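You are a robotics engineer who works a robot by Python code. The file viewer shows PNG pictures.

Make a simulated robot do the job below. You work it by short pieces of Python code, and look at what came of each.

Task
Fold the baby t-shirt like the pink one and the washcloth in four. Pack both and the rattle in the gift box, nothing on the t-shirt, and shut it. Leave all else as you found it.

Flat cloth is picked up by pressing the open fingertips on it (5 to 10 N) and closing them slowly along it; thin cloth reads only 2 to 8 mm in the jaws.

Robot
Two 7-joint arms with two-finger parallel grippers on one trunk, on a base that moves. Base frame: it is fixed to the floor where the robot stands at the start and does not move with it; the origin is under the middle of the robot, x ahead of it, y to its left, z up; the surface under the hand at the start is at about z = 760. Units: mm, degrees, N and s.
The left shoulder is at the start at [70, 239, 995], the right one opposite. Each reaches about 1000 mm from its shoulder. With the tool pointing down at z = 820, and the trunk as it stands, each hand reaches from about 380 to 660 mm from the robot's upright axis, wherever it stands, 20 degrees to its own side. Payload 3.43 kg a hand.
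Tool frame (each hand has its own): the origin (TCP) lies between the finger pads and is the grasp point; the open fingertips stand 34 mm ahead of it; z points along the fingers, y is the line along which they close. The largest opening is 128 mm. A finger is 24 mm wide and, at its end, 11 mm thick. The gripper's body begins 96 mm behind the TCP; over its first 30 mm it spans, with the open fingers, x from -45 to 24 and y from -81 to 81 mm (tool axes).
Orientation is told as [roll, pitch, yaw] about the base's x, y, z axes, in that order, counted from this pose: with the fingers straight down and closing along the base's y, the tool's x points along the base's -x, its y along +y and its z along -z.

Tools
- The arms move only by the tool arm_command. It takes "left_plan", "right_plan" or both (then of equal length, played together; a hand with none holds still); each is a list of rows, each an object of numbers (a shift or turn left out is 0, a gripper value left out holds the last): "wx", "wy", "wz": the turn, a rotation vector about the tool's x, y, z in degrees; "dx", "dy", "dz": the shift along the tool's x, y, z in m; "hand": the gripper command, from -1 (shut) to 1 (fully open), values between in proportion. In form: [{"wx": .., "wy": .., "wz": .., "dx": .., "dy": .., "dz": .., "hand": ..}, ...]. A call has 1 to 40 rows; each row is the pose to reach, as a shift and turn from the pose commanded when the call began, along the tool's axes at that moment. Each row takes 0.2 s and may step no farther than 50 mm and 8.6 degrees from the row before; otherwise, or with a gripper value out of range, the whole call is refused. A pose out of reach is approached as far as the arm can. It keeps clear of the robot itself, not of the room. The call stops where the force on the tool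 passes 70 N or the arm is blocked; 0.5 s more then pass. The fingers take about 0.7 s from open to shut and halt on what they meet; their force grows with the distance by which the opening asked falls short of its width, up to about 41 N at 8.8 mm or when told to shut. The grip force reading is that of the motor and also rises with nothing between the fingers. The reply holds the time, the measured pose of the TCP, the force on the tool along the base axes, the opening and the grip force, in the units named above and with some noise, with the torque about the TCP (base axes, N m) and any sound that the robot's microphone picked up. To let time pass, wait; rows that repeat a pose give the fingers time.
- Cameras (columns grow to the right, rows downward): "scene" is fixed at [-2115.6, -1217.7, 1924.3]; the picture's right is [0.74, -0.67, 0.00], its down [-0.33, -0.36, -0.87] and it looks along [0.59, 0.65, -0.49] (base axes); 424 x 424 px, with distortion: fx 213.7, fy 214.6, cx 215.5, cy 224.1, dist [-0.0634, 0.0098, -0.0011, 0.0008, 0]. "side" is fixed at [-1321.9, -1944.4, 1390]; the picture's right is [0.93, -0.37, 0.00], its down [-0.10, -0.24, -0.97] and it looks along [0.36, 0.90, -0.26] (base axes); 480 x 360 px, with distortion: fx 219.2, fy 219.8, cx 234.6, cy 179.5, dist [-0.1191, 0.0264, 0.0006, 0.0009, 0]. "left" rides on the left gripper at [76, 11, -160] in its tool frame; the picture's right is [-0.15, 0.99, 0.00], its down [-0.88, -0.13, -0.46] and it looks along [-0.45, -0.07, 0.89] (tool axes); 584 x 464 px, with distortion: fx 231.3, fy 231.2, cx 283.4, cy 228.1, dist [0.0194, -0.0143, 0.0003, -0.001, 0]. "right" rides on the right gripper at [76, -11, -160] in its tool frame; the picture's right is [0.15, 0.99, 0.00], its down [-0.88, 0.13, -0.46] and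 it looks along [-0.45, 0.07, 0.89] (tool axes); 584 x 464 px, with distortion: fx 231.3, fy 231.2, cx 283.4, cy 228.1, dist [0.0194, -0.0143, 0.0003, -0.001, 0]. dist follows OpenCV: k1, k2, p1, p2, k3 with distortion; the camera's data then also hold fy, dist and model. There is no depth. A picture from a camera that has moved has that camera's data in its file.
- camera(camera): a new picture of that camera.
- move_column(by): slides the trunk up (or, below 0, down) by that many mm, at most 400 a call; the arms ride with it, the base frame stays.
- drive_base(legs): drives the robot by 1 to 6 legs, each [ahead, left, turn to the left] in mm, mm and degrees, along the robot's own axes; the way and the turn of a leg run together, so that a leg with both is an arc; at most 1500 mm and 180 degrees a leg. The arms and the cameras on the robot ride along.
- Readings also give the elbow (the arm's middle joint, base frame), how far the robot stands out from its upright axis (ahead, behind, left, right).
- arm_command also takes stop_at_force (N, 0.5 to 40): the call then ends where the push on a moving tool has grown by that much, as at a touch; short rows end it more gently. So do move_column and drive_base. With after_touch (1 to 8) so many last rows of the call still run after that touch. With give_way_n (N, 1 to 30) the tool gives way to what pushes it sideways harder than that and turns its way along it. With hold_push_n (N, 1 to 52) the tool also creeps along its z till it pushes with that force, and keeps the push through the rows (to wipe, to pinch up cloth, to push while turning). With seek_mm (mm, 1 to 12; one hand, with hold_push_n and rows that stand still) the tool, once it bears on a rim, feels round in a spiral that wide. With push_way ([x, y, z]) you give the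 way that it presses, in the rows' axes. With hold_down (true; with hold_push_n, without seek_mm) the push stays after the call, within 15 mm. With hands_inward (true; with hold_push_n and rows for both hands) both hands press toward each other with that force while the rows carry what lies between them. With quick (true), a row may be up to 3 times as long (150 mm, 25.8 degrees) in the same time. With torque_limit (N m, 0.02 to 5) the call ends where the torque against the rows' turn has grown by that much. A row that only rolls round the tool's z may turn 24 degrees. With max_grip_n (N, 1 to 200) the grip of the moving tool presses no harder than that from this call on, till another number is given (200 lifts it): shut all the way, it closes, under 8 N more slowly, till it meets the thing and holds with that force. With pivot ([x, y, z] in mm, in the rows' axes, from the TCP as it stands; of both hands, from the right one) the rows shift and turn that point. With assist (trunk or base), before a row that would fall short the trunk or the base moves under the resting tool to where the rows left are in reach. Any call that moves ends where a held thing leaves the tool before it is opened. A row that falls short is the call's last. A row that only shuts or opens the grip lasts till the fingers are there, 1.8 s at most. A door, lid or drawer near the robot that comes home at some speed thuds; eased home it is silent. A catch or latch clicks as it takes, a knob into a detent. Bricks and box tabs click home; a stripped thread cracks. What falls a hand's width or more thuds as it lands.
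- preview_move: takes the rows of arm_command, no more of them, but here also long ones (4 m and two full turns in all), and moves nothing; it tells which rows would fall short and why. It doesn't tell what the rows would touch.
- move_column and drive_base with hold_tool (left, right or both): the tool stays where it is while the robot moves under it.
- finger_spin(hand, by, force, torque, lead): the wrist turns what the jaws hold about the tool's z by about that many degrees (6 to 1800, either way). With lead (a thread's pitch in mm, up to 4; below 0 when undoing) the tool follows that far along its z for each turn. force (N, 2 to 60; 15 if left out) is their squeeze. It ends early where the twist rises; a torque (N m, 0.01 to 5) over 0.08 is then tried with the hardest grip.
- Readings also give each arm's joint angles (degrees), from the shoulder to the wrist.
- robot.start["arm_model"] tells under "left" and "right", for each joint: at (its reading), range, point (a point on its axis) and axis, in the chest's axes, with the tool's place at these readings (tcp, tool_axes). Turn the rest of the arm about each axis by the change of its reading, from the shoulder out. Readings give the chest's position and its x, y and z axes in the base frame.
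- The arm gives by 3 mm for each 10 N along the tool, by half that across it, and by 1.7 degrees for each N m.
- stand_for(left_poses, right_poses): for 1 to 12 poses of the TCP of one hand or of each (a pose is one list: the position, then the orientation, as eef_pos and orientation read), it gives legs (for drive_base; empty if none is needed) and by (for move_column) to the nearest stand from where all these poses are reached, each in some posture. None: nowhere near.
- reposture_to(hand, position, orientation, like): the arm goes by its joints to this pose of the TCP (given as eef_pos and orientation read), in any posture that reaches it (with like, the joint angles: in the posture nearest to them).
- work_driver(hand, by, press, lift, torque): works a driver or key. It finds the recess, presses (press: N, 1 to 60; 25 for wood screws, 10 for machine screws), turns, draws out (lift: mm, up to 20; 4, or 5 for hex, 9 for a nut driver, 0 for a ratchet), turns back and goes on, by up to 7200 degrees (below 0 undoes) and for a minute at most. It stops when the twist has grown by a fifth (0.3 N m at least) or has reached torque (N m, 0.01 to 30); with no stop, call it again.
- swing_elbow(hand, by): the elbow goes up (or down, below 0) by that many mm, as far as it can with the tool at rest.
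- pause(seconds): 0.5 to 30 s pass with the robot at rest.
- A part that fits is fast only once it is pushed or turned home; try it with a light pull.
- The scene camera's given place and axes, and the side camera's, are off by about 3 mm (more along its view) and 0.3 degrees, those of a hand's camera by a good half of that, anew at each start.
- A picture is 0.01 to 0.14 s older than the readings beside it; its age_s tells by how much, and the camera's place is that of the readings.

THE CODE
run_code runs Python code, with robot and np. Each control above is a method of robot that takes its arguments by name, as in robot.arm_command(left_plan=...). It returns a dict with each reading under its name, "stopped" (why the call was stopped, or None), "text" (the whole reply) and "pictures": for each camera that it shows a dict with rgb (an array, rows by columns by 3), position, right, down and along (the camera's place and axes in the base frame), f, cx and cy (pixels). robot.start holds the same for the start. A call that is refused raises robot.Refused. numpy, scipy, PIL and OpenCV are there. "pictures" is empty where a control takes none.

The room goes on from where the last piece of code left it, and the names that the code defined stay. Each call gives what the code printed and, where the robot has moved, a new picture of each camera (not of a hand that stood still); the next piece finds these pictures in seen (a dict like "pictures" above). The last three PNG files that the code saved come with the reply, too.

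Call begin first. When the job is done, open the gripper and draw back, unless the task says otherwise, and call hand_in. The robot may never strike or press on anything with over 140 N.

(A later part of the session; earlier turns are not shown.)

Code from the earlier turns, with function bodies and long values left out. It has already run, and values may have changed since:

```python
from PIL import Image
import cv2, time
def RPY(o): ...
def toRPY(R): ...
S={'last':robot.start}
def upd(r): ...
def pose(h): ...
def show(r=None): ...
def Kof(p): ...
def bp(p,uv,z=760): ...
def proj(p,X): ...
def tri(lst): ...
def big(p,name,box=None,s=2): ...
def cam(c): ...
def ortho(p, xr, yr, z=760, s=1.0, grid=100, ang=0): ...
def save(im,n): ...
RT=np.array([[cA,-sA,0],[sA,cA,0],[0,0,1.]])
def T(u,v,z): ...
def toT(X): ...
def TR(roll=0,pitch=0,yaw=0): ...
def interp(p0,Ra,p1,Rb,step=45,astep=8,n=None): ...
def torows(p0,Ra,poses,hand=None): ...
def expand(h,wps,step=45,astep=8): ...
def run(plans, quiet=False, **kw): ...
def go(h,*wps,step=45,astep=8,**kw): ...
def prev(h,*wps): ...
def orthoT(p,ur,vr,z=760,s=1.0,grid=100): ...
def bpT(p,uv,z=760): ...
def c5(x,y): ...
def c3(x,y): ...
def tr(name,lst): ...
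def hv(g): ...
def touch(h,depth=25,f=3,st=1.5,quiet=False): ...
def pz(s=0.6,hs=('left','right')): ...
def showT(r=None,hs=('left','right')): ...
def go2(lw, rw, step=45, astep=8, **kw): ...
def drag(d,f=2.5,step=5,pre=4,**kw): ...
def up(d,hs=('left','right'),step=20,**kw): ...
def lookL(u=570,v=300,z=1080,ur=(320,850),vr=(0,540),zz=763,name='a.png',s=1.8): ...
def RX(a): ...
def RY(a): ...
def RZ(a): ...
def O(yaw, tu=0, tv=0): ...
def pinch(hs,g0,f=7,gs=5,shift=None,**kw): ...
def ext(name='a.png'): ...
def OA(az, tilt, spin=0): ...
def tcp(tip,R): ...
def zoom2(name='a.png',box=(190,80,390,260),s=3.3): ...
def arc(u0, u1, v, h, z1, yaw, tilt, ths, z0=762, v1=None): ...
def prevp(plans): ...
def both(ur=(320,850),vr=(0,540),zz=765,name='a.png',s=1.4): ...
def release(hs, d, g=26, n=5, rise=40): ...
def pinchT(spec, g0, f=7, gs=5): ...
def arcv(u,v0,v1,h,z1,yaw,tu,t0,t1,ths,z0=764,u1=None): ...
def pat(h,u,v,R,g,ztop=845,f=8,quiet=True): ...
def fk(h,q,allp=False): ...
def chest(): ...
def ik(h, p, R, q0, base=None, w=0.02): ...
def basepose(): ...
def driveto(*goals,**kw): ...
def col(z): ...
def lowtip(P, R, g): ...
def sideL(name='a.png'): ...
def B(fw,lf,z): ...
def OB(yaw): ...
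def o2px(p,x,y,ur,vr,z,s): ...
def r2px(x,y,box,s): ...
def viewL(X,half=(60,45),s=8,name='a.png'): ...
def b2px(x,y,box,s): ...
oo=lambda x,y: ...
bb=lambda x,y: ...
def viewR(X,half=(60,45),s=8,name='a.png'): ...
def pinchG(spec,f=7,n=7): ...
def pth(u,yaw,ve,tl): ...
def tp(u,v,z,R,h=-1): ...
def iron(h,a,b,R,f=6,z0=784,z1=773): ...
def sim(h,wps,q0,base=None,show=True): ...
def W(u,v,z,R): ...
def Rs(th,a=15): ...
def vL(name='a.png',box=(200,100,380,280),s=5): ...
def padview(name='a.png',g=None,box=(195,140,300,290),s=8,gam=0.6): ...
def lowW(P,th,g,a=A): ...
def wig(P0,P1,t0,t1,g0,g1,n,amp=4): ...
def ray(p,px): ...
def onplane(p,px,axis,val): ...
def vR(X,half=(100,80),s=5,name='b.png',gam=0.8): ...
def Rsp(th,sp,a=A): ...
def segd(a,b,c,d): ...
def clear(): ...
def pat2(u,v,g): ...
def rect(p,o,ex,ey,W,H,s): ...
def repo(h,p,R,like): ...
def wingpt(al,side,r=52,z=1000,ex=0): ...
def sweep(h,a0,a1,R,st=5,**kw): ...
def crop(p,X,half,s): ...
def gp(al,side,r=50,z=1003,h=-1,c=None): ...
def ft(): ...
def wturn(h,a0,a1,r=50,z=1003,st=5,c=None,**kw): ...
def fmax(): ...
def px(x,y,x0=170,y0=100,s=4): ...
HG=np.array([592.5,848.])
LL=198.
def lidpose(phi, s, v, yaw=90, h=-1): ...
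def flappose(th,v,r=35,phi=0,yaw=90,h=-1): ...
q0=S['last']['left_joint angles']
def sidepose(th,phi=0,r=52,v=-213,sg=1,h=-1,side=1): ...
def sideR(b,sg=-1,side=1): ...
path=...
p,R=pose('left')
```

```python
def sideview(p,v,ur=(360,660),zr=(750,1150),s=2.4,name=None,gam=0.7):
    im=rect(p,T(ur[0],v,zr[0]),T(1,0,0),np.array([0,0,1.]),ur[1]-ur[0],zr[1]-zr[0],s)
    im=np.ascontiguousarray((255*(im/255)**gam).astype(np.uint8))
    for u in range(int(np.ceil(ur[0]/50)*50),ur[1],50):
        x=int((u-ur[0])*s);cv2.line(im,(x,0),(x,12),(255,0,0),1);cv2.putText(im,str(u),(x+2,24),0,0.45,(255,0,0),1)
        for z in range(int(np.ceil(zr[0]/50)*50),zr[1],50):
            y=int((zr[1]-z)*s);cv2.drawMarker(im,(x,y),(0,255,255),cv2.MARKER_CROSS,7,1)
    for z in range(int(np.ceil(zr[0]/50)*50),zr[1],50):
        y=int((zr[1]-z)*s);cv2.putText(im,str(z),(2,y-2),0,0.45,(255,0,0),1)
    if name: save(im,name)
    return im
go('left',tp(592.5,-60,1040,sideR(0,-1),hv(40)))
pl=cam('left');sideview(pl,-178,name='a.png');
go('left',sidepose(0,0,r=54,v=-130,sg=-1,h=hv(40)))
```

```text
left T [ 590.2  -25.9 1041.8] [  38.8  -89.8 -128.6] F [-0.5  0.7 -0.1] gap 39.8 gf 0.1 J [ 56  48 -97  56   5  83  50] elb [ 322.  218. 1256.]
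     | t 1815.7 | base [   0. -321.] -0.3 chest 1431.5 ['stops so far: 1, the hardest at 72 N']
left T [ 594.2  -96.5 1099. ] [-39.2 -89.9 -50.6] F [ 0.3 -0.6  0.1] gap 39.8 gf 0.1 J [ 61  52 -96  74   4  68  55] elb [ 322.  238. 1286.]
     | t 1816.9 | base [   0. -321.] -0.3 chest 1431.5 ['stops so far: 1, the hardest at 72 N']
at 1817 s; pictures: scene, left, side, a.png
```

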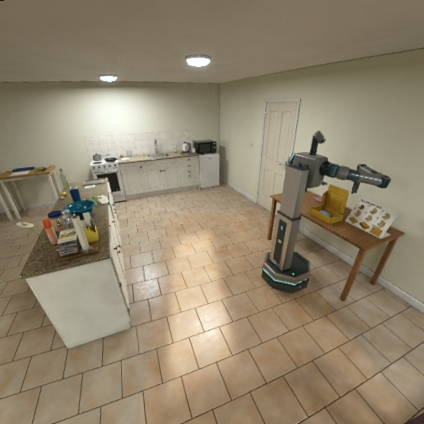

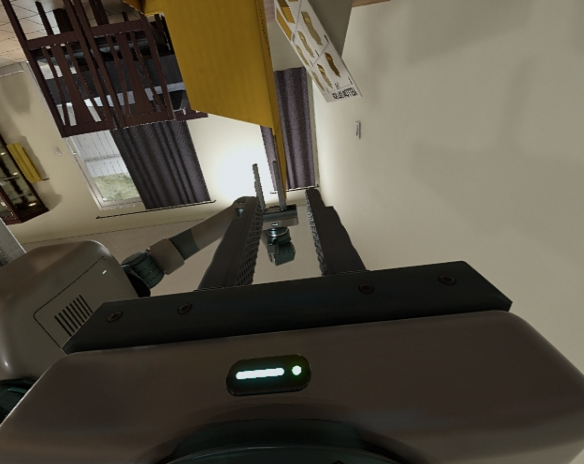

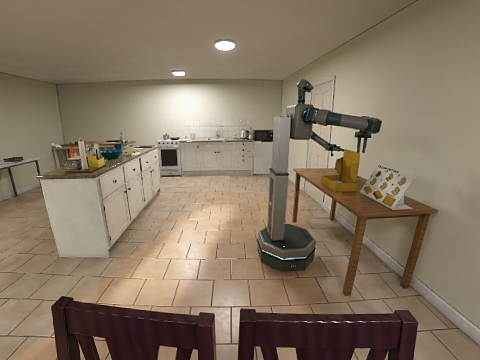

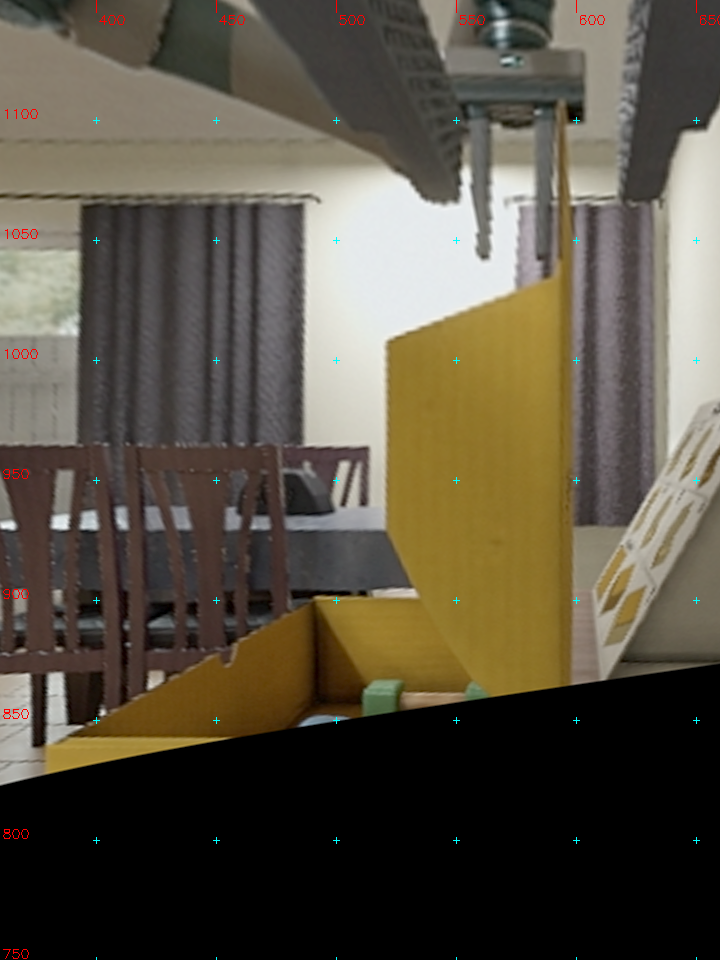

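```python
go('left',sidepose(0,0,r=52,v=-214,sg=-1,h=hv(40)),step=10,stop_at_force=4)
pl=cam('left');save(pl['rgb'],'a.png')
run({'left':[sidepose(0,0,r=52,v=-214,sg=-1,h=hv(g)) for g in (30,20,12,6,0,0,0,0)]})
def fl():
    r=upd(robot.pause(seconds=0.8));F=toT(r['left_mean force']);M=toT(r['left_torque']);p=toT(r['left_eef_pos'])
    return p,F,M
def fturn(t0,p0,t1,p1,dz=0,st=5,**kw):
    n=int(np.ceil(max(abs(t1+p1-t0-p0),abs(p1-p0)*1.5,1)/st))
    rows=[sidepose(t,ph,r=52,v=-214,sg=-1) for t,ph in zip(np.linspace(t0,t1,n+1)[1:],np.linspace(p0,p1,n+1)[1:])]
    rows=[(a+[0,0,dz],b,c) for a,b,c in rows]
    rr=run({'left':rows},quiet=True,**kw)
    p,F,M=fl();a=np.radians(p1)
    def mom(c): return M[1]+((p[2]-c[1])*F[0]-(p[0]-c[0])*F[2])/1000
    print((t1,p1),rr['stopped'],'p',np.round(p,1),'F',np.round(F,1),'M',np.round(M,2),'m_crease %.2f m_hinge %.2f'%(mom(HG+LL*np.array([-np.sin(a),np.cos(a)])),mom(HG)))
    return rr,F
print(fl())
cur=(0,0)
for nxt in ((10,10),(20,20),(30,30)):
    rr,F=fturn(*cur,*nxt);cur=nxt
    if rr['stopped'] or np.linalg.norm(F)>8: break
pl=cam('left');pr=cam('right');save(np.hstack([pl['rgb'],pr['rgb']]),'b.png')
```

```text
left T [ 591.6 -179.1 1100.2] [-65.6 -89.9 -24.8] F [ 0.1 -0.1 -0.3] gap 39.8 gf 0.0 J [ 61  47 -96  80   5  57  54] elb [ 344.  215. 1275.]
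     | t 1820.7 | base [   0. -321.] -0.3 chest 1431.2 ['stops so far: 1, the hardest at 72 N']
left T [ 592.6 -180.1 1096.2] [155.  -89.7 115.2] F [-0.3 -0.3 -0.1] gap 1.7 gf 40.6 J [ 61  47 -96  80   5  57  54] elb [ 343.  211. 1273.]
     | t 1822.8 | base [   0. -321.] -0.3 chest 1431.2 ['stops so far: 1, the hardest at 72 N']
(array([ 592.59639166, -180.14026922, 1096.2       ]), array([0.05937591, 0.34376518, 0.61      ]), array([-0.03110257,  0.03213456, -0.01      ]))
(10, 10) None p [ 540.8 -180.1 1093.5] F [0.  0.2 0.2] M [-0.1   0.19 -0.01] m_crease 0.19 m_hinge 0.20
(20, 20) None p [ 490.4 -179.5 1072.8] F [-0.8 -1.6  2.1] M [-0.01  0.24  0.08] m_crease 0.28 m_hinge 0.26
(30, 30) None p [ 449.  -179.7 1045.3] F [-0.3 -0.8  0.7] M [-0.03  0.26 -0.06] m_crease 0.29 m_hinge 0.31
at 1831 s; pictures: scene, left, side, a.png, b.png
```

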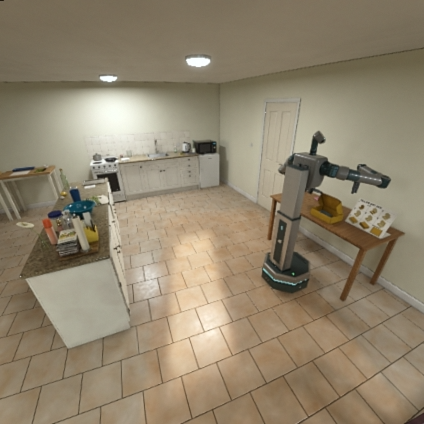

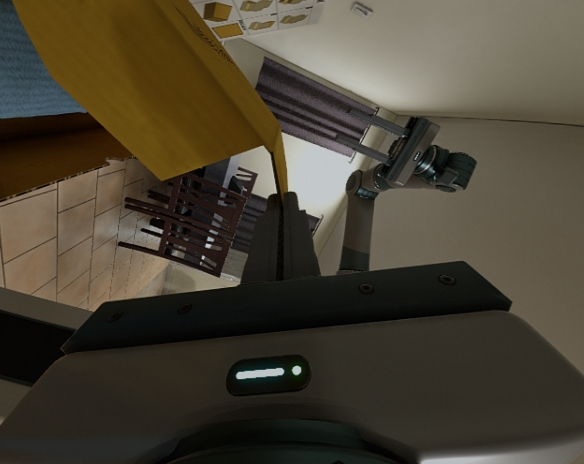

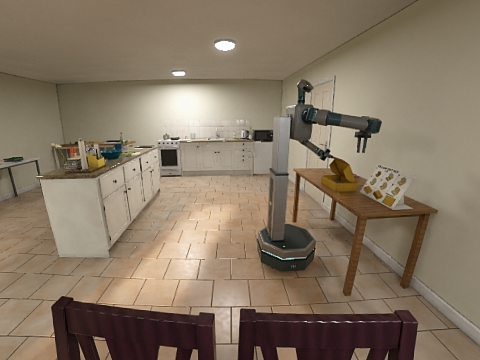

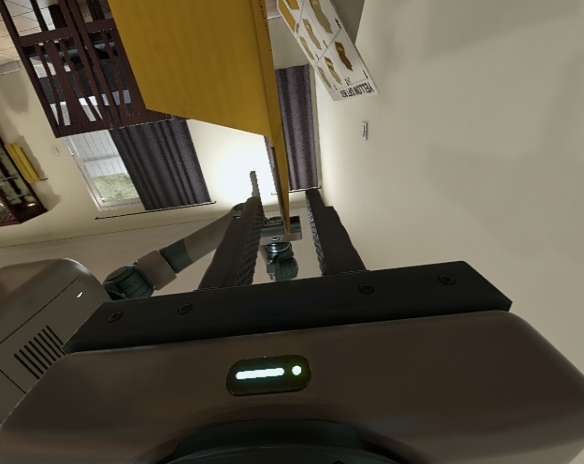

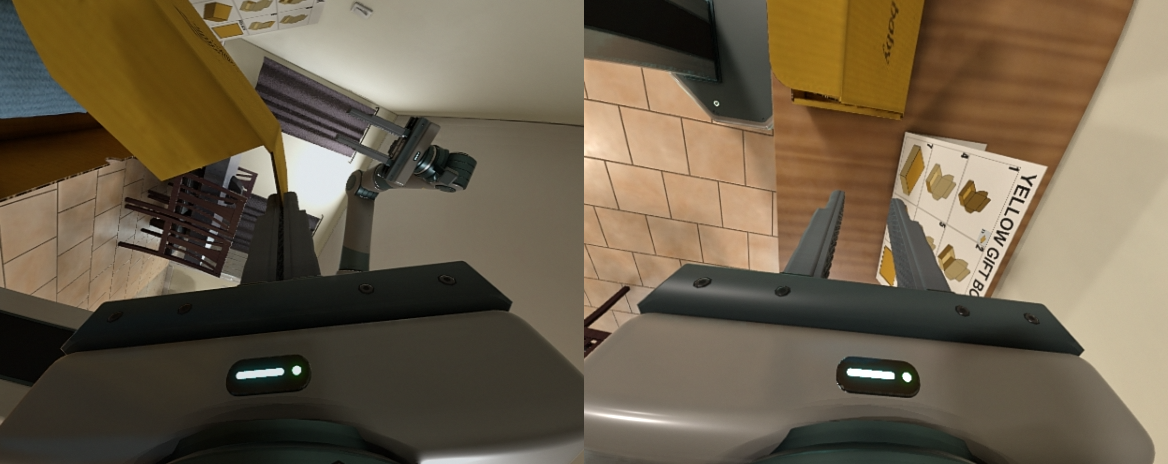

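```python
for nxt in ((40,40),(55,45),(70,50),(80,50)):
    rr,F=fturn(*cur,*nxt);cur=nxt
    if rr['stopped'] or np.linalg.norm(F)>8: break
pl=cam('left');pr=cam('right');save(np.hstack([pl['rgb'],pr['rgb']]),'b.png')
sideview(pl,-179,ur=(340,640),zr=(780,1080),s=3,name='a.png');
```

```text
(40, 40) None p [ 414.6 -179.3 1008.1] F [-1.2 -0.2  1.2] M [0.25 0.3  0.06] m_crease 0.35 m_hinge 0.32
(55, 45) None p [ 401.8 -182.4  978.8] F [-0.3  0.1  0.3] M [0.32 0.28 0.01] m_crease 0.30 m_hinge 0.29
(70, 50) None p [ 395.9 -179.   948.2] F [-0.3 -0.3 -0.1] M [ 0.27  0.24 -0.02] m_crease 0.25 m_hinge 0.19
(80, 50) None p [ 402.5 -180.2  941.5] F [-0.3 -0.1  0.2] M [ 0.36  0.29 -0.04] m_crease 0.31 m_hinge 0.29
at 1839 s; pictures: scene, left, side, b.png, a.png
```

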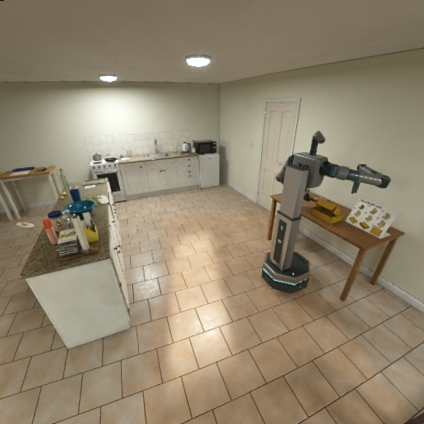

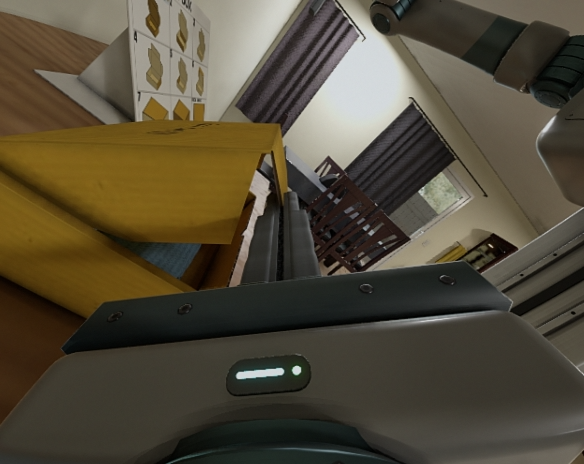

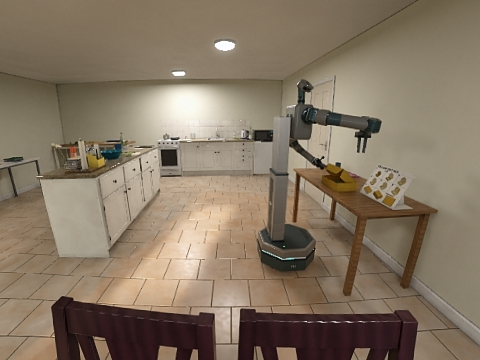

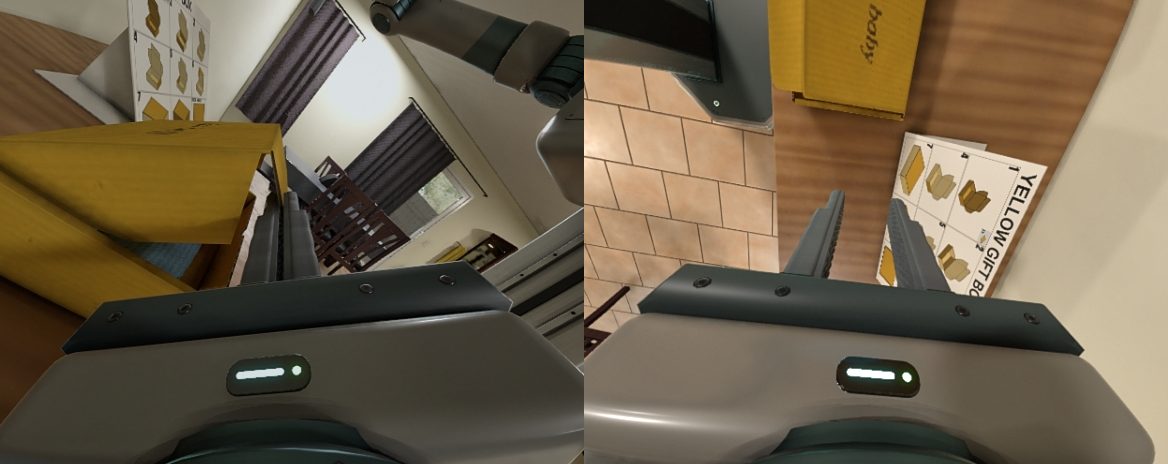

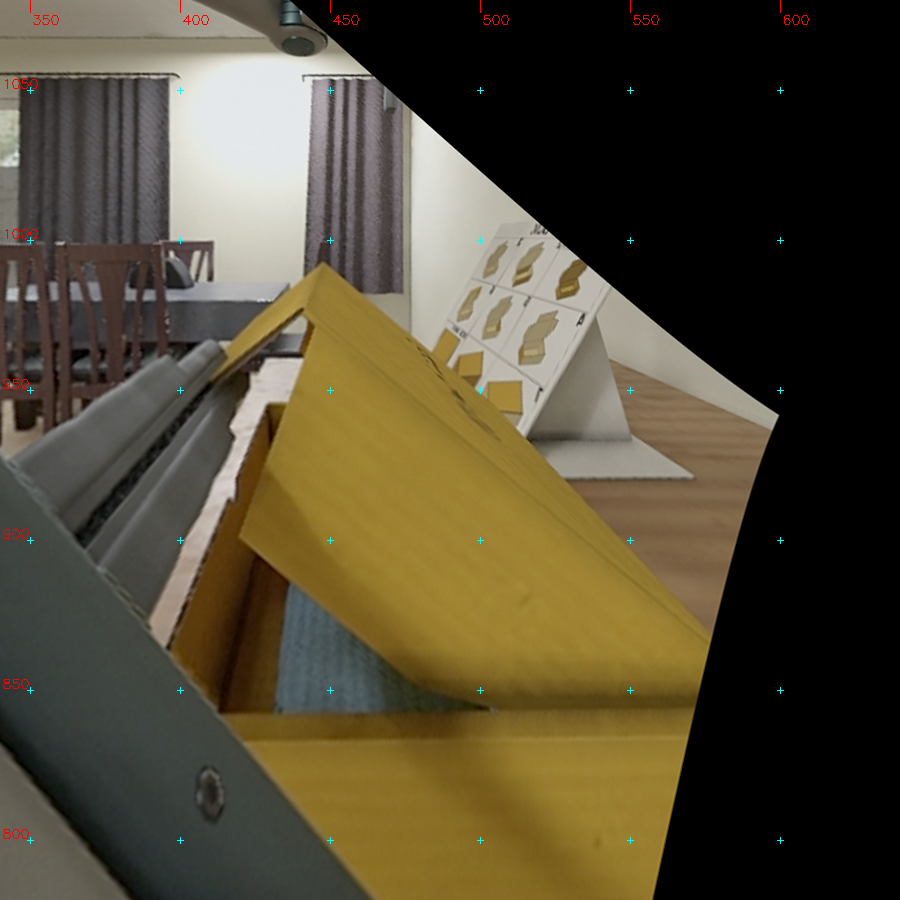

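```python
for nxt in ((86,50),(91,50),(95,50)):
    rr,F=fturn(*cur,*nxt,st=2.5);cur=nxt
    if rr['stopped'] or np.linalg.norm(F)>4: break
pl=cam('left');sideview(pl,-179,ur=(340,640),zr=(780,1080),s=3,name='a.png');
top=cur
for nxt in ((top[0]-10,42),(top[0]-20,34),(top[0]-30,26),(top[0]-38,20)):
    rr,F=fturn(*cur,*nxt);cur=nxt
p,R=pose('left')
run({'left':[(p,R,hv(g)) for g in (6,12,20,30,40,50,50)]});print(fl())
pl=cam('left');sideview(pl,-179,ur=(380,680),zr=(830,1130),s=3,name='b.png');
```

```text
(86, 50) None p [ 403.1 -178.9  937.9] F [ 0.1 -0.2  0.2] M [ 0.35  0.24 -0.02] m_crease 0.24 m_hinge 0.28
(91, 50) None p [ 409.5 -180.5  935.9] F [-0.2  0.5 -0.1] M [ 0.42  0.24 -0.02] m_crease 0.24 m_hinge 0.20
(95, 50) None p [ 410.5 -179.9  933.4] F [ 0.3 -0.   0. ] M [ 0.32  0.21 -0.02] m_crease 0.19 m_hinge 0.23
(85, 42) None p [ 417.5 -180.1  961.6] F [-0.  -0.   0.2] M [0.31 0.15 0.  ] m_crease 0.16 m_hinge 0.18
(75, 34) None p [ 434.3 -178.3  996.2] F [0.3 0.2 0.2] M [ 0.32  0.13 -0.04] m_crease 0.14 m_hinge 0.21
(65, 26) None p [ 452.2 -181.4 1025.3] F [ 0.   0.1 -0.5] M [ 0.34  0.1  -0.05] m_crease 0.07 m_hinge 0.04
(57, 20) None p [ 472.7 -179.9 1045.5] F [-0.2  0.3 -0. ] M [0.23 0.02 0.  ] m_crease 0.02 m_hinge -0.03
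left T [ 473.8 -179.7 1046.5] [ 90.4 -13.1 179.7] F [0.5 0.3 0. ] gap 49.9 gf 0.0 J [ 37  53 -75  94 -11  51 -22] elb [ 243.  242. 1210.]
     | t 1856.0 | base [   0. -321.] -0.3 chest 1430.6 ['stops so far: 1, the hardest at 72 N']
(array([ 473.75008289, -179.6556121 , 1046.5       ]), array([0.10852083, 0.2544076 , 0.21      ]), array([ 0.01855834, -0.02560445,  0.        ]))
at 1857 s; pictures: scene, left, side, a.png, b.png
```

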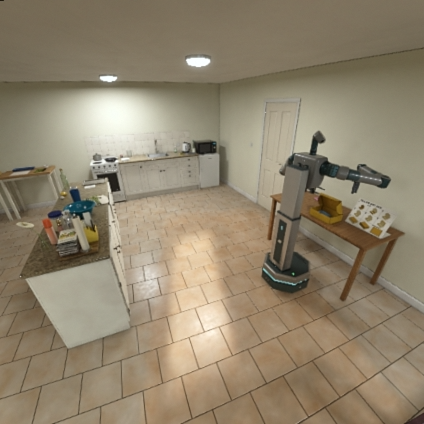

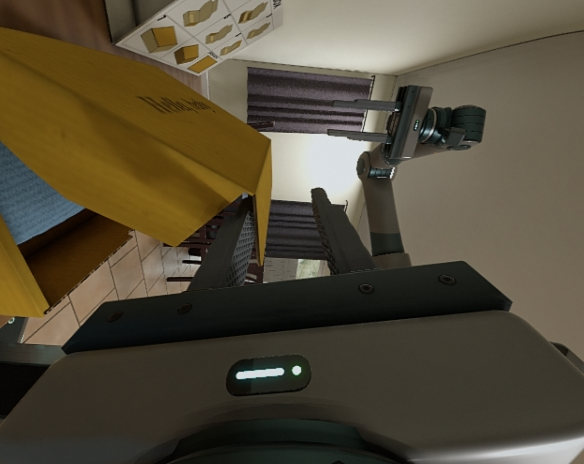

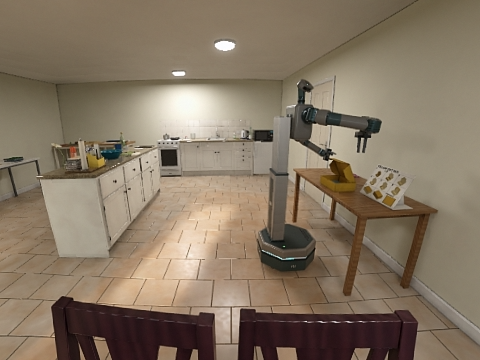

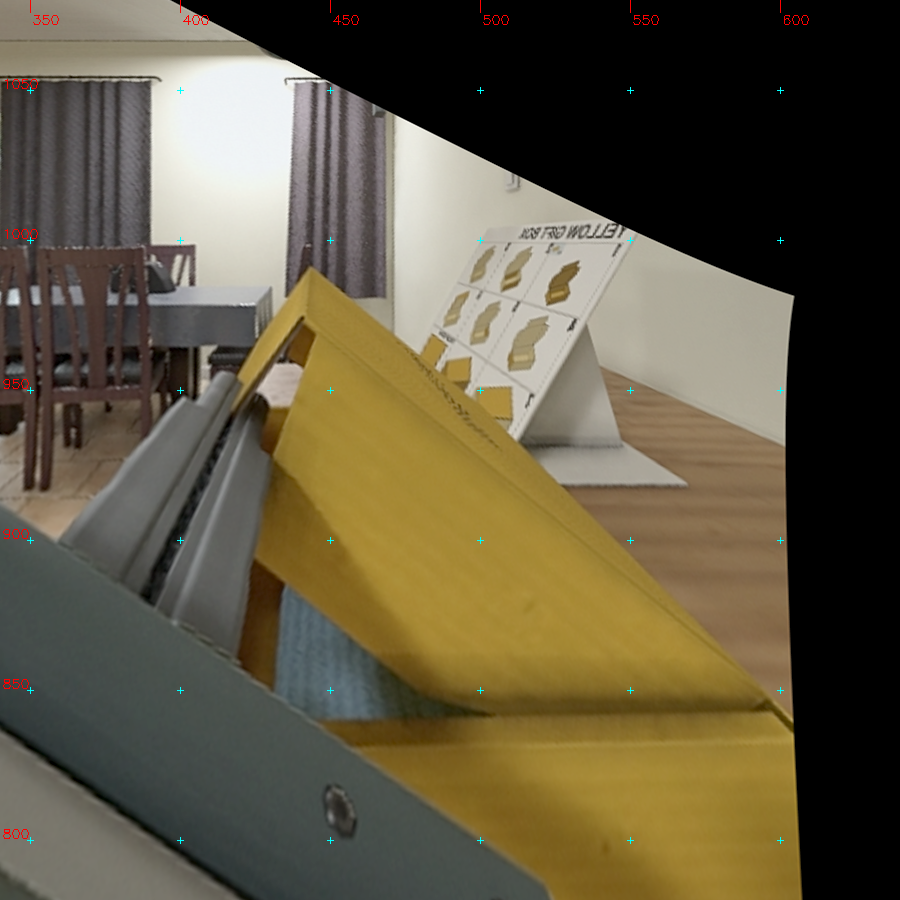

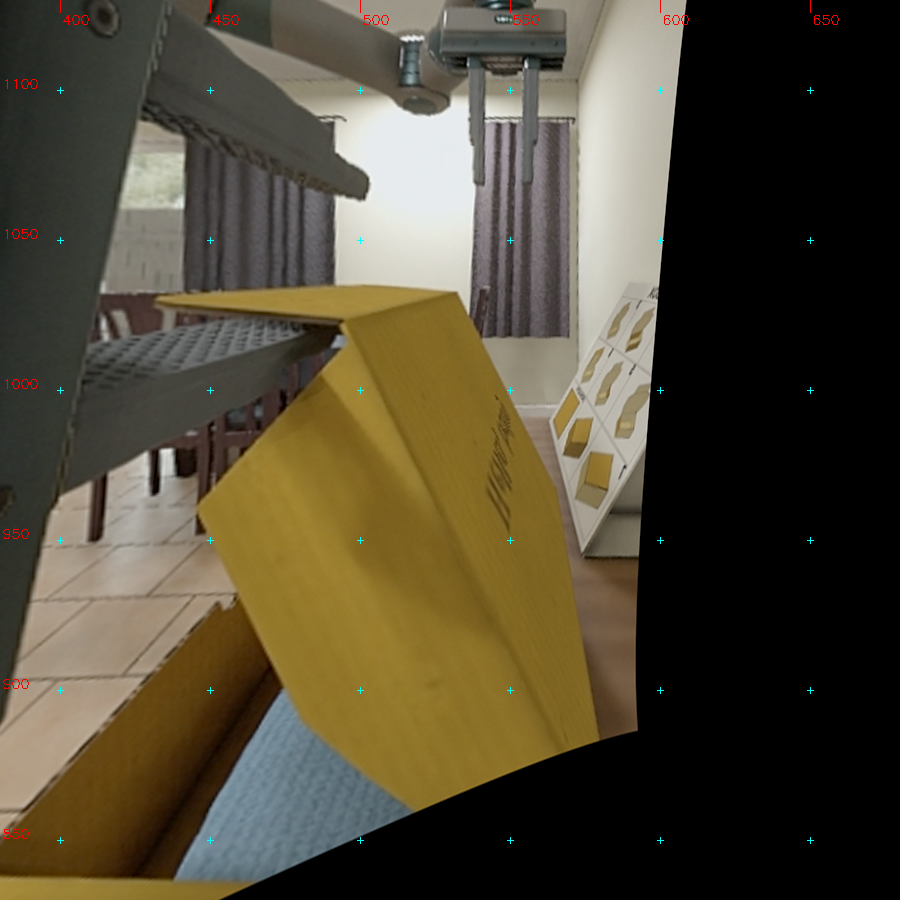

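```python
p,R=pose('left')
go('left',(p+T(-6,0,-5),R,hv(54)),step=2);print(fl())
pl=cam('left');a1=sideview(pl,-179,ur=(380,680),zr=(830,1130),s=2)
p,R=pose('left')
go('left',(p+T(0,60,0),R),step=10)
go('left',tp(480,-60,960,sideR(0,-1),hv(60)))
pl=cam('left');a2=sideview(pl,-179,ur=(350,650),zr=(770,1070),s=3,name='b.png')
save(a1,'a.png')
```

```text
left T [ 468.4 -180.4 1041.4] [ 90.5 -13.1 179.7] F [-0.3 -0.4  0.8] gap 53.8 gf 0.1 J [ 37  54 -77  94 -10  51 -24] elb [ 242.  246. 1211.]
     | t 1858.0 | base [   0. -321.] -0.3 chest 1430.5 ['stops so far: 1, the hardest at 72 N']
(array([ 468.32937614, -180.42107816, 1041.2       ]), array([ 0.18609943, -0.22442594, -0.09      ]), array([0.000516  , 0.03161857, 0.04      ]))
left T [ 467.8 -119.2 1041.2] [ 90.4 -13.1 179.7] F [-0.1 -0.8  1. ] gap 53.8 gf 0.1 J [ 36  58 -75  90  -9  59 -24] elb [ 223.  266. 1229.]
     | t 1860.6 | base [   0. -321.] -0.3 chest 1430.5 ['stops so far: 1, the hardest at 72 N']
left T [479.7 -26.6 959.1] [151.1 -89.8 119.1] F [-0.2 -0.2  0.5] gap 60.0 gf 0.1 J [ 42  53 -93  64   2  79  39] elb [ 259.  244. 1220.]
     | t 1863.3 | base [   0. -321.] -0.3 chest 1431.1 ['stops so far: 1, the hardest at 72 N']
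at 1863 s; pictures: scene, left, side, b.png, a.png
```

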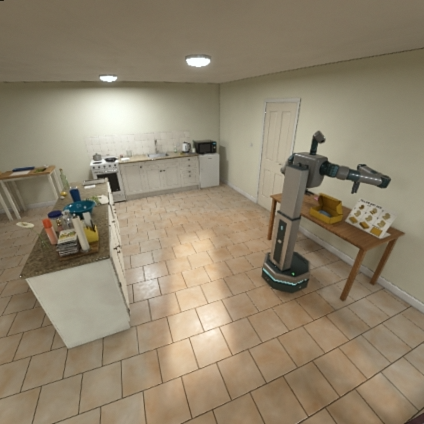

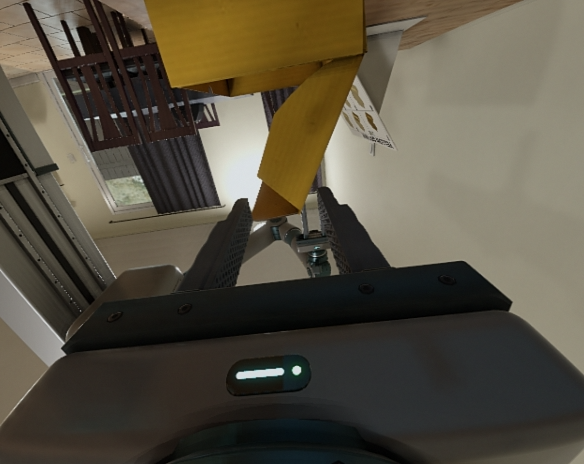

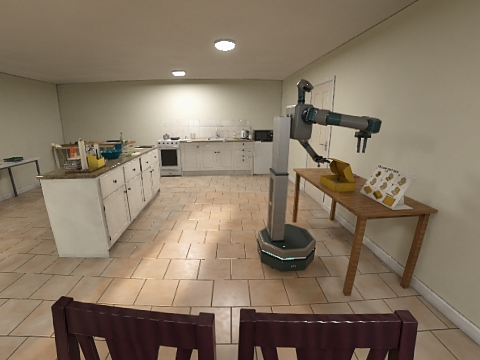

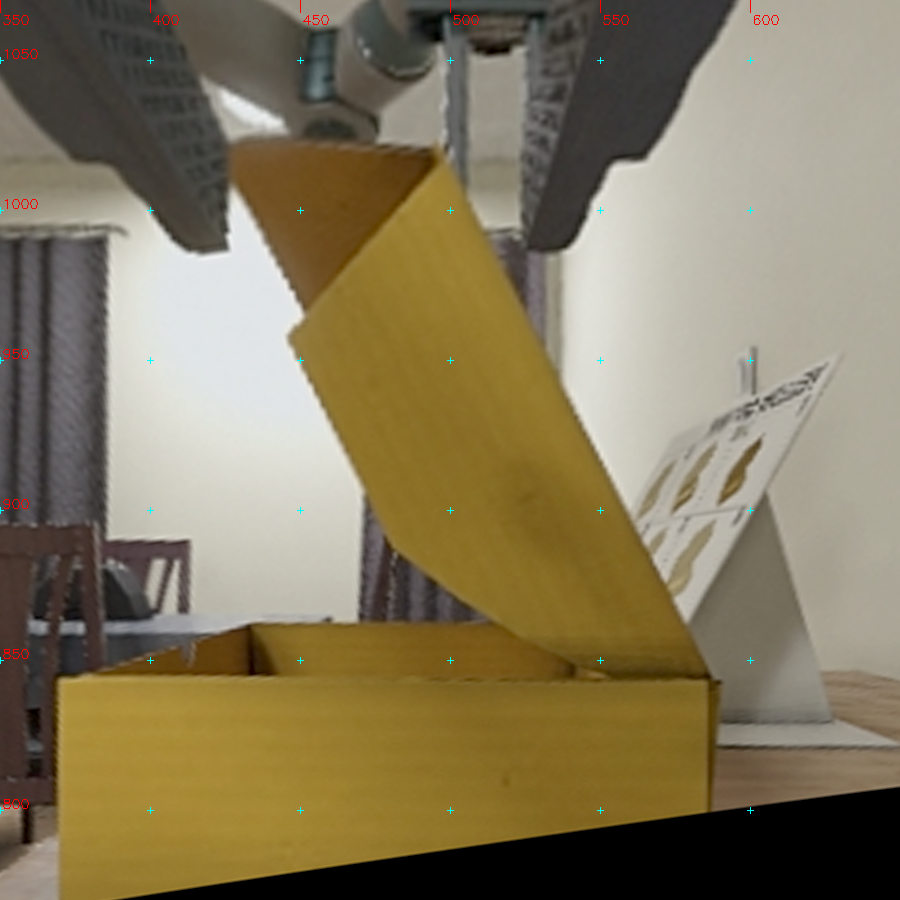

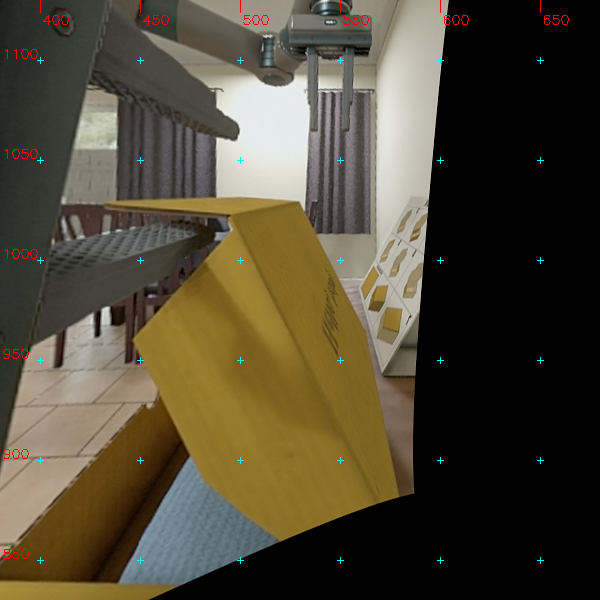

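```python
go('left',tp(520,-50,1020,sideR(-90,1),hv(60)),tp(520,-40,1050,sideR(0,1),hv(60)),tp(520,-30,1060,O(90,0,-45)),tp(500,-60,1060,O(90)))
go('right',tp(490,-570,1060,O(-90),hv(60)))
pl=cam('left');pr=cam('right')
a=orthoT(pl,(340,640),(-330,-130),z=842,s=3,grid=50);b=orthoT(pr,(340,640),(-500,-300),z=842,s=3,grid=50)
save(np.hstack([a,b]),'a.png')
```

```text
left T [ 501.1  -59.7 1095.9] [ 0.  -0.2 89.8] F [-0.1  0.1 -0.6] gap 0.0 gf 31.8 J [  69   52  -80  121 -104   91  -22] elb [ 340.  240. 1338.]
     | t 1871.1 | base [   0. -321.] -0.3 chest 1433.5 ['stops so far: 1, the hardest at 72 N']
right T [ 490.5 -570.7 1093.6] [  0.1   0.1 -90. ] F [-0.5 -0.4  0.3] gap 59.6 gf 0.0 J [  70   52  -82  123 -105   90  -20] elb [ 337. -874. 1340.]
     | t 1872.3 | base [   0. -321.] -0.3 chest 1433.5 ['stops so far: 1, the hardest at 72 N']
at 1872 s; pictures: scene, right, left, side, a.png
```

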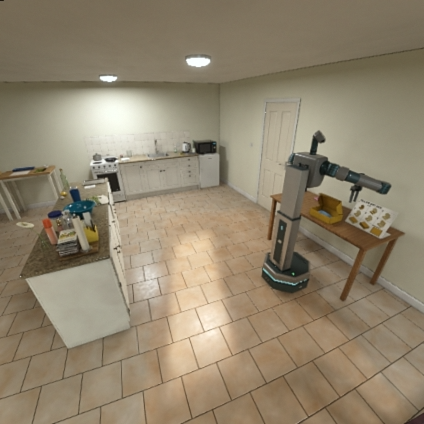

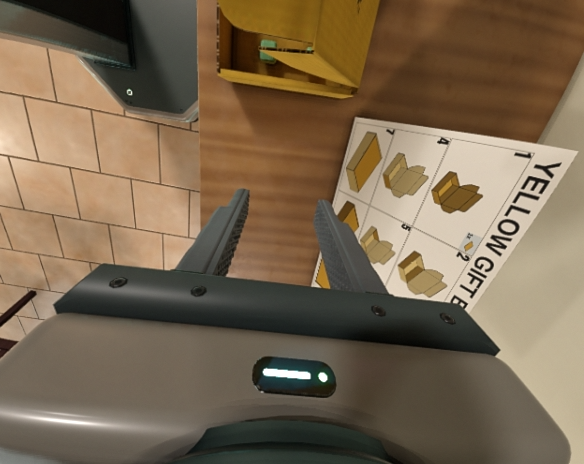

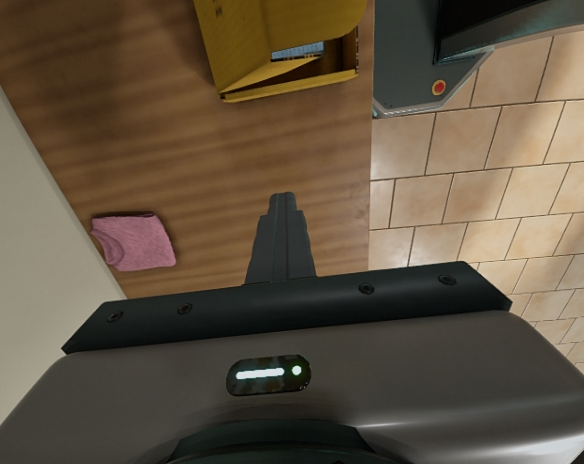

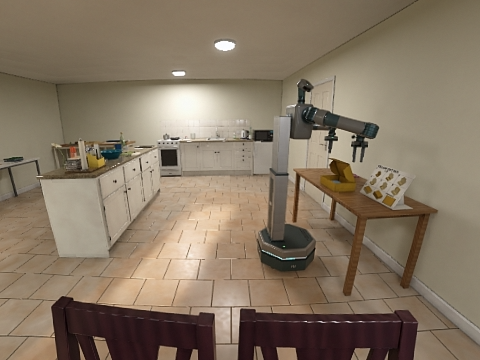

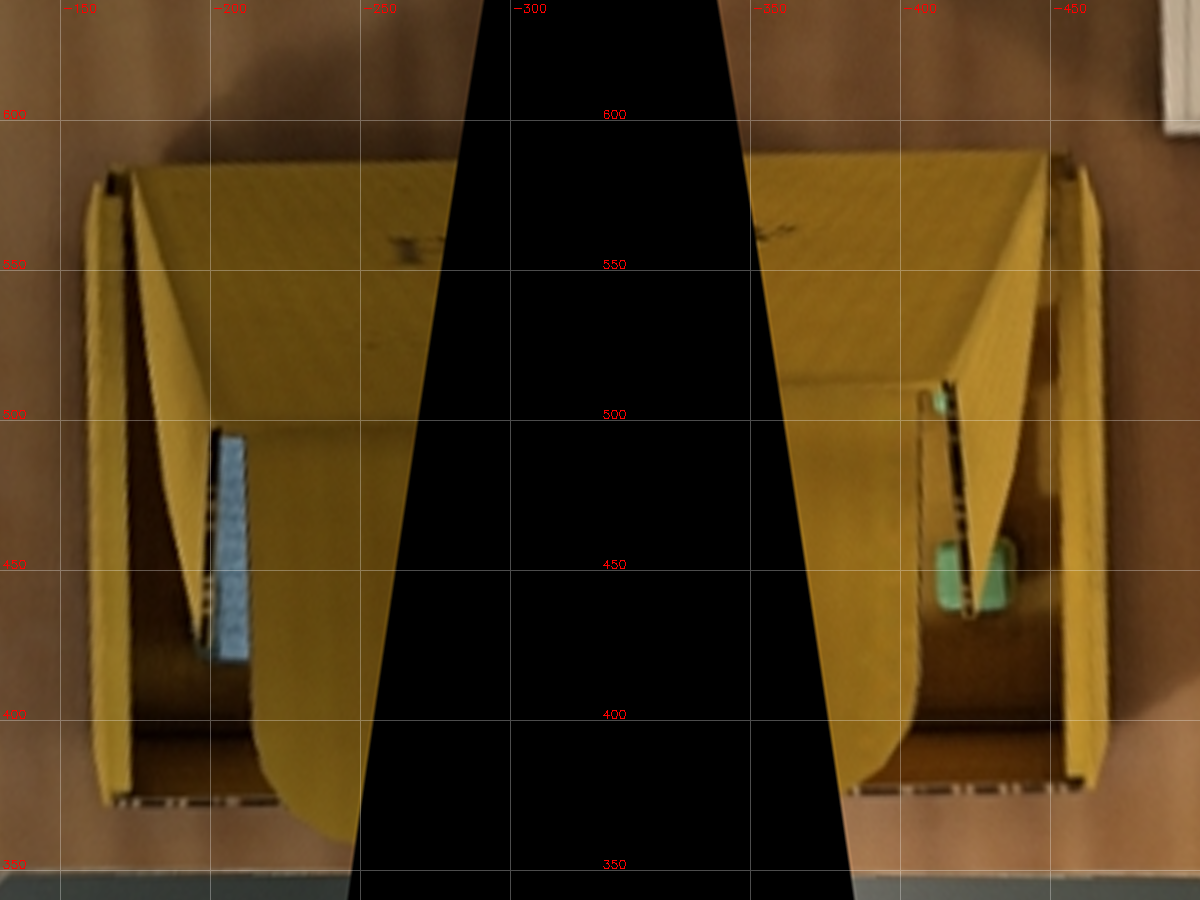

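```python
HG2=np.array([583.5,846.])
RP=O(0,5)
def pushpose(phi,th,r=40,v=-314,R=RP,g=60,du=0,dz=0):
    a=np.radians(phi);b=np.radians(phi+th)
    C=HG2+LL*np.array([-np.sin(a),np.cos(a)])+r*np.array([-np.sin(b),np.cos(b)])+5.75*np.array([np.cos(b),np.sin(b)])
    X=T(C[0]+du,v,C[1]+dz)+8*R[:,0]+4*R[:,2]
    return (tcp(X,R),R,hv(g))
print(toT(RP[:,0]),toT(RP[:,2]))
RB=O(-180,-8)
sim('right',[w[:2] for w in (tp(490,-570,1060,O(-90)),tp(630,-400,1080,O(-180)),tp(630,-314,1000,RB),tp(615,-314,828,RB),tp(599,-314,828,RB))],S['last']['right_joint angles'])
sim('left',[w[:2] for w in (tp(500,-60,1060,O(90)),tp(440,-200,1070,RP),pushpose(27,59,dz=30),pushpose(45,82),pushpose(66,105),pushpose(77,99))],S['last']['left_joint angles'])
```

```text
[-0.9961947  -0.         -0.08715574] [ 0.08715574  0.         -0.9961947 ]
[ 490. -570. 1094.] [  70   52  -82  122 -105   90  -21] err 0.0 elb [ 341. -873. 1340.] wr [ 490. -570. 1330.]
[ 630. -400. 1114.] [  72   22  -75   90 -107   98   65] err 0.0 elb [ 458. -689. 1315.] wr [ 630. -400. 1350.]
[ 635. -314. 1034.] [  68    8  -78   70 -107   94   59] err 0.0 elb [ 468. -586. 1280.] wr [ 668. -314. 1267.]
[ 620. -314.  862.] [  57    3  -83   52 -113   79   50] err 0.0 elb [ 430. -545. 1204.] wr [ 653. -314. 1095.]
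[ 604. -314.  862.] [  56    5  -83   57 -114   80   53] err 0.0 elb [ 427. -559. 1198.] wr [ 637. -314. 1095.]
[ 500.  -60. 1094.] [  69   52  -80  121 -105   91  -22] err 0.0 elb [ 344.  240. 1333.] wr [ 500.  -60. 1330.]
[ 437. -200. 1104.] [  75   35  -91  132 -110   92  -82] err 0.0 elb [ 430.  138. 1338.] wr [ 416. -200. 1339.]
[ 444. -314. 1090.] [  74   18  -91  121 -111   94  -77] err 0.0 elb [ 473.   20. 1318.] wr [ 423. -314. 1325.]
[ 398. -314.  996.] [  65   17  -99  122 -124   91  -73] err 0.0 elb [ 449.   16. 1252.] wr [ 377. -314. 1231.]
[ 380. -314.  917.] [  59   17 -105  116 -132   85  -74] err 0.0 elb [ 424.   13. 1207.] wr [ 360. -314. 1152.]
[ 371. -314.  880.] [  56   16 -107  112 -136   83  -74] err 0.0 elb [ 412.   11. 1187.] wr [ 351. -314. 1115.]
at 1872 s; pictures: none, as the robot has not moved
```

```python
go('right',tp(560,-520,1080,O(-120),hv(100)),tp(630,-400,1080,O(-180),hv(100)),tp(630,-314,1000,RB,hv(100)))
go('right',tp(618,-314,900,RB,hv(100)),step=25)
go('right',tp(612,-314,826,RB,hv(100)),step=10,stop_at_force=4)
pr=cam('right');Image.fromarray(pr['rgb']).resize((1168,928),Image.LANCZOS).save('right.png')
```

```text
right T [ 634.6 -312.7 1033.3] [   0.2   -8.2 -179.9] F [-0.1  0.7 -0.4] gap 100.0 gf 0.0 J [  69    8  -79   70 -105   94   60] elb [ 466. -590. 1282.]
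     | t 1876.0 | base [   0. -321.] -0.3 chest 1429.5 ['stops so far: 1, the hardest at 72 N']
right T [ 623.7 -315.   934.4] [   0.    -7.6 -179.8] F [-0.4  0.3  0. ] gap 100.0 gf 0.1 J [  62    7  -83   65 -110   86   57] elb [ 448. -581. 1235.]
     | t 1877.9 | base [   0. -321.] -0.3 chest 1429.5 ['stops so far: 1, the hardest at 72 N']
right T [ 616.7 -314.5  860.9] [  0.1  -8.2 179.8] F [-0.2 -0.2  0.1] gap 100.0 gf 0.1 J [  58    4  -85   55 -112   79   52] elb [ 428. -554. 1203.]
     | t 1881.4 | base [   0. -321.] -0.3 chest 1429.5 ['stops so far: 1, the hardest at 72 N']
at 1881 s; pictures: scene, right, side, right.png
```

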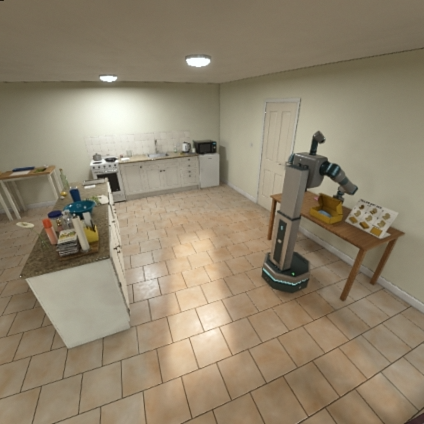

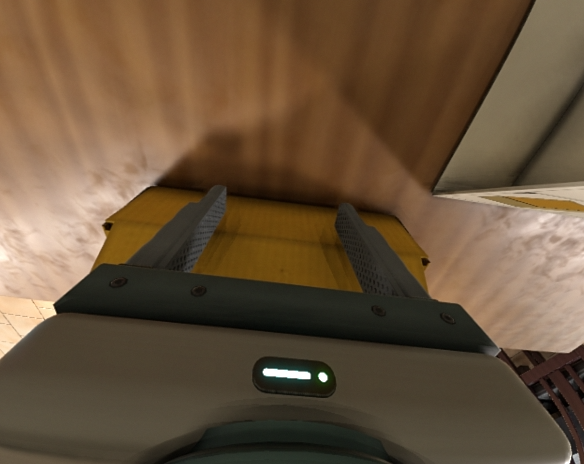

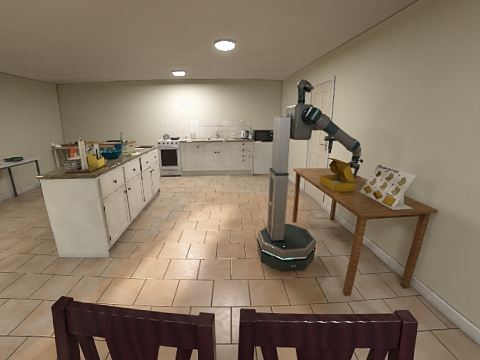

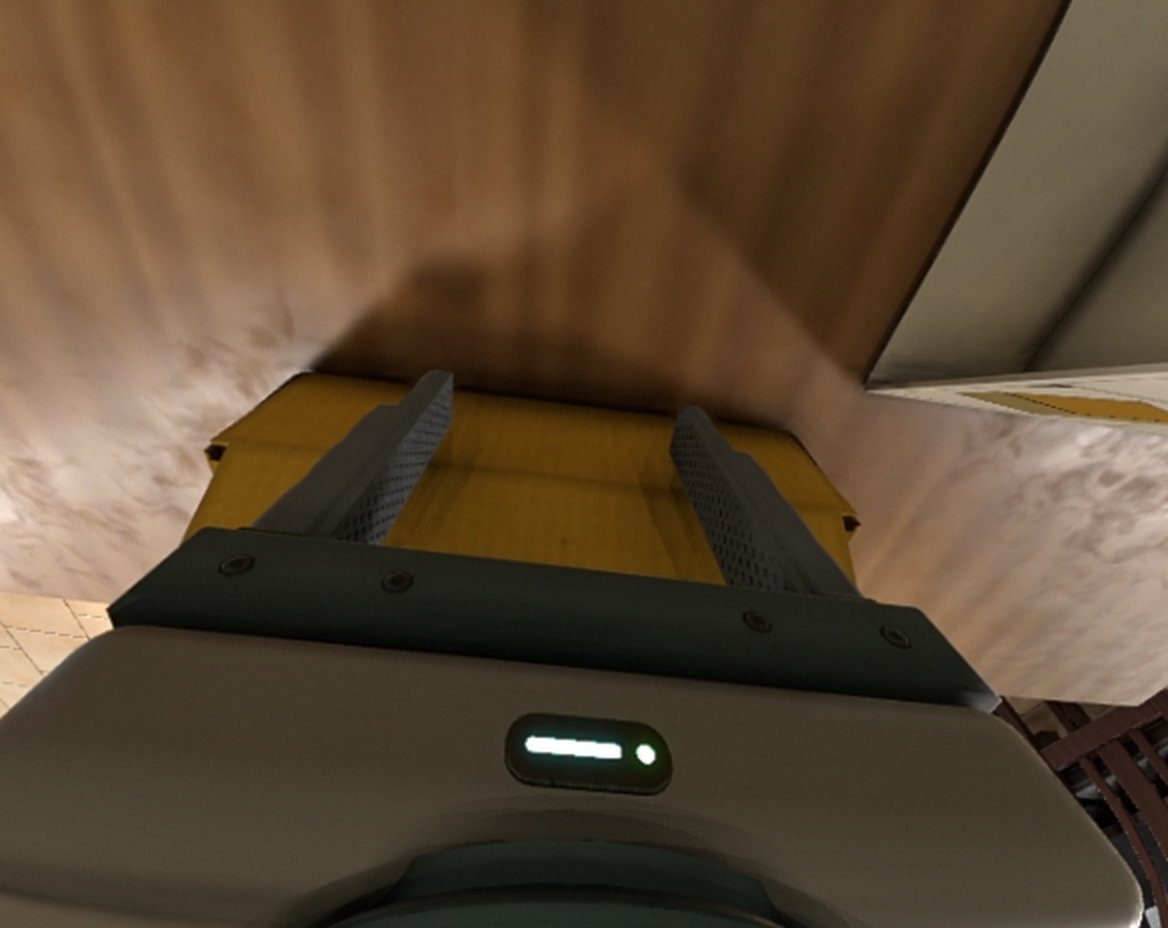

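```python
print('bottom corners',onplane(pr,(300/2,374/2),2,760),onplane(pr,(792/2,433/2),2,760))
for z in (842,846,850): print('top corners',z,onplane(pr,(211/2,441/2),2,z),onplane(pr,(857/2,514/2),2,z),'hinge',onplane(pr,(560/2,479/2),2,z))
go('right',tp(600,-314,826,RB,hv(100)),step=2);ft()
go('left',tp(440,-200,1070,RP,hv(60)),pushpose(27,59,dz=25))
pl=cam('left');Image.fromarray(pl['rgb']).resize((1168,928),Image.LANCZOS).save('left.png')
```

```text
bottom corners [ 576.06783433 -159.65652645  760.        ] [ 581.83322467 -458.72631753  760.        ]
top corners 842 [ 583.44273186 -162.70803416  842.        ] [ 588.12016555 -455.41190424  842.        ] hinge [ 586.5551279  -314.51905219  842.        ]
top corners 846 [ 586.6282665  -166.07690969  846.        ] [ 591.19278688 -451.71490482  846.        ] hinge [ 589.66552926 -314.22320792  846.        ]
top corners 850 [ 589.81380114 -169.44578523  850.        ] [ 594.26540821 -448.0179054   850.        ] hinge [ 592.77593061 -313.92736364  850.        ]
right T [ 604.8 -314.6  858.5] [  0.1  -8.1 179.8] F [-0.2  0.2 -0.6] gap 100.0 gf 0.2 J [  57    5  -85   58 -113   79   54] elb [ 428. -562. 1200.]
     | t 1883.2 | base [   0. -321.] -0.3 chest 1429.5 ['stops so far: 1, the hardest at 72 N']
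   left F [ 0.1 -0.4 -0.1] M [ 0.02 -0.03  0.03] gap 0.0 p [ 502.2  -60.8 1094.4]
   right F [ 0.2 -0.2 -0.1] M [ 0.01 -0.01  0.05] gap 100.0 p [ 604.6 -314.2  858.3]
left T [ 441.  -312.5 1085.8] [-0.  -4.8  0.4] F [-1.4 -0.5  0. ] gap 60.3 gf 0.2 J [  74   18  -91  122 -112   94  -76] elb [ 468.   19. 1316.]
     | t 1887.4 | base [   0. -321.] -0.3 chest 1432.6 ['stops so far: 1, the hardest at 72 N']
at 1887 s; pictures: scene, right, left, side, left.png
```

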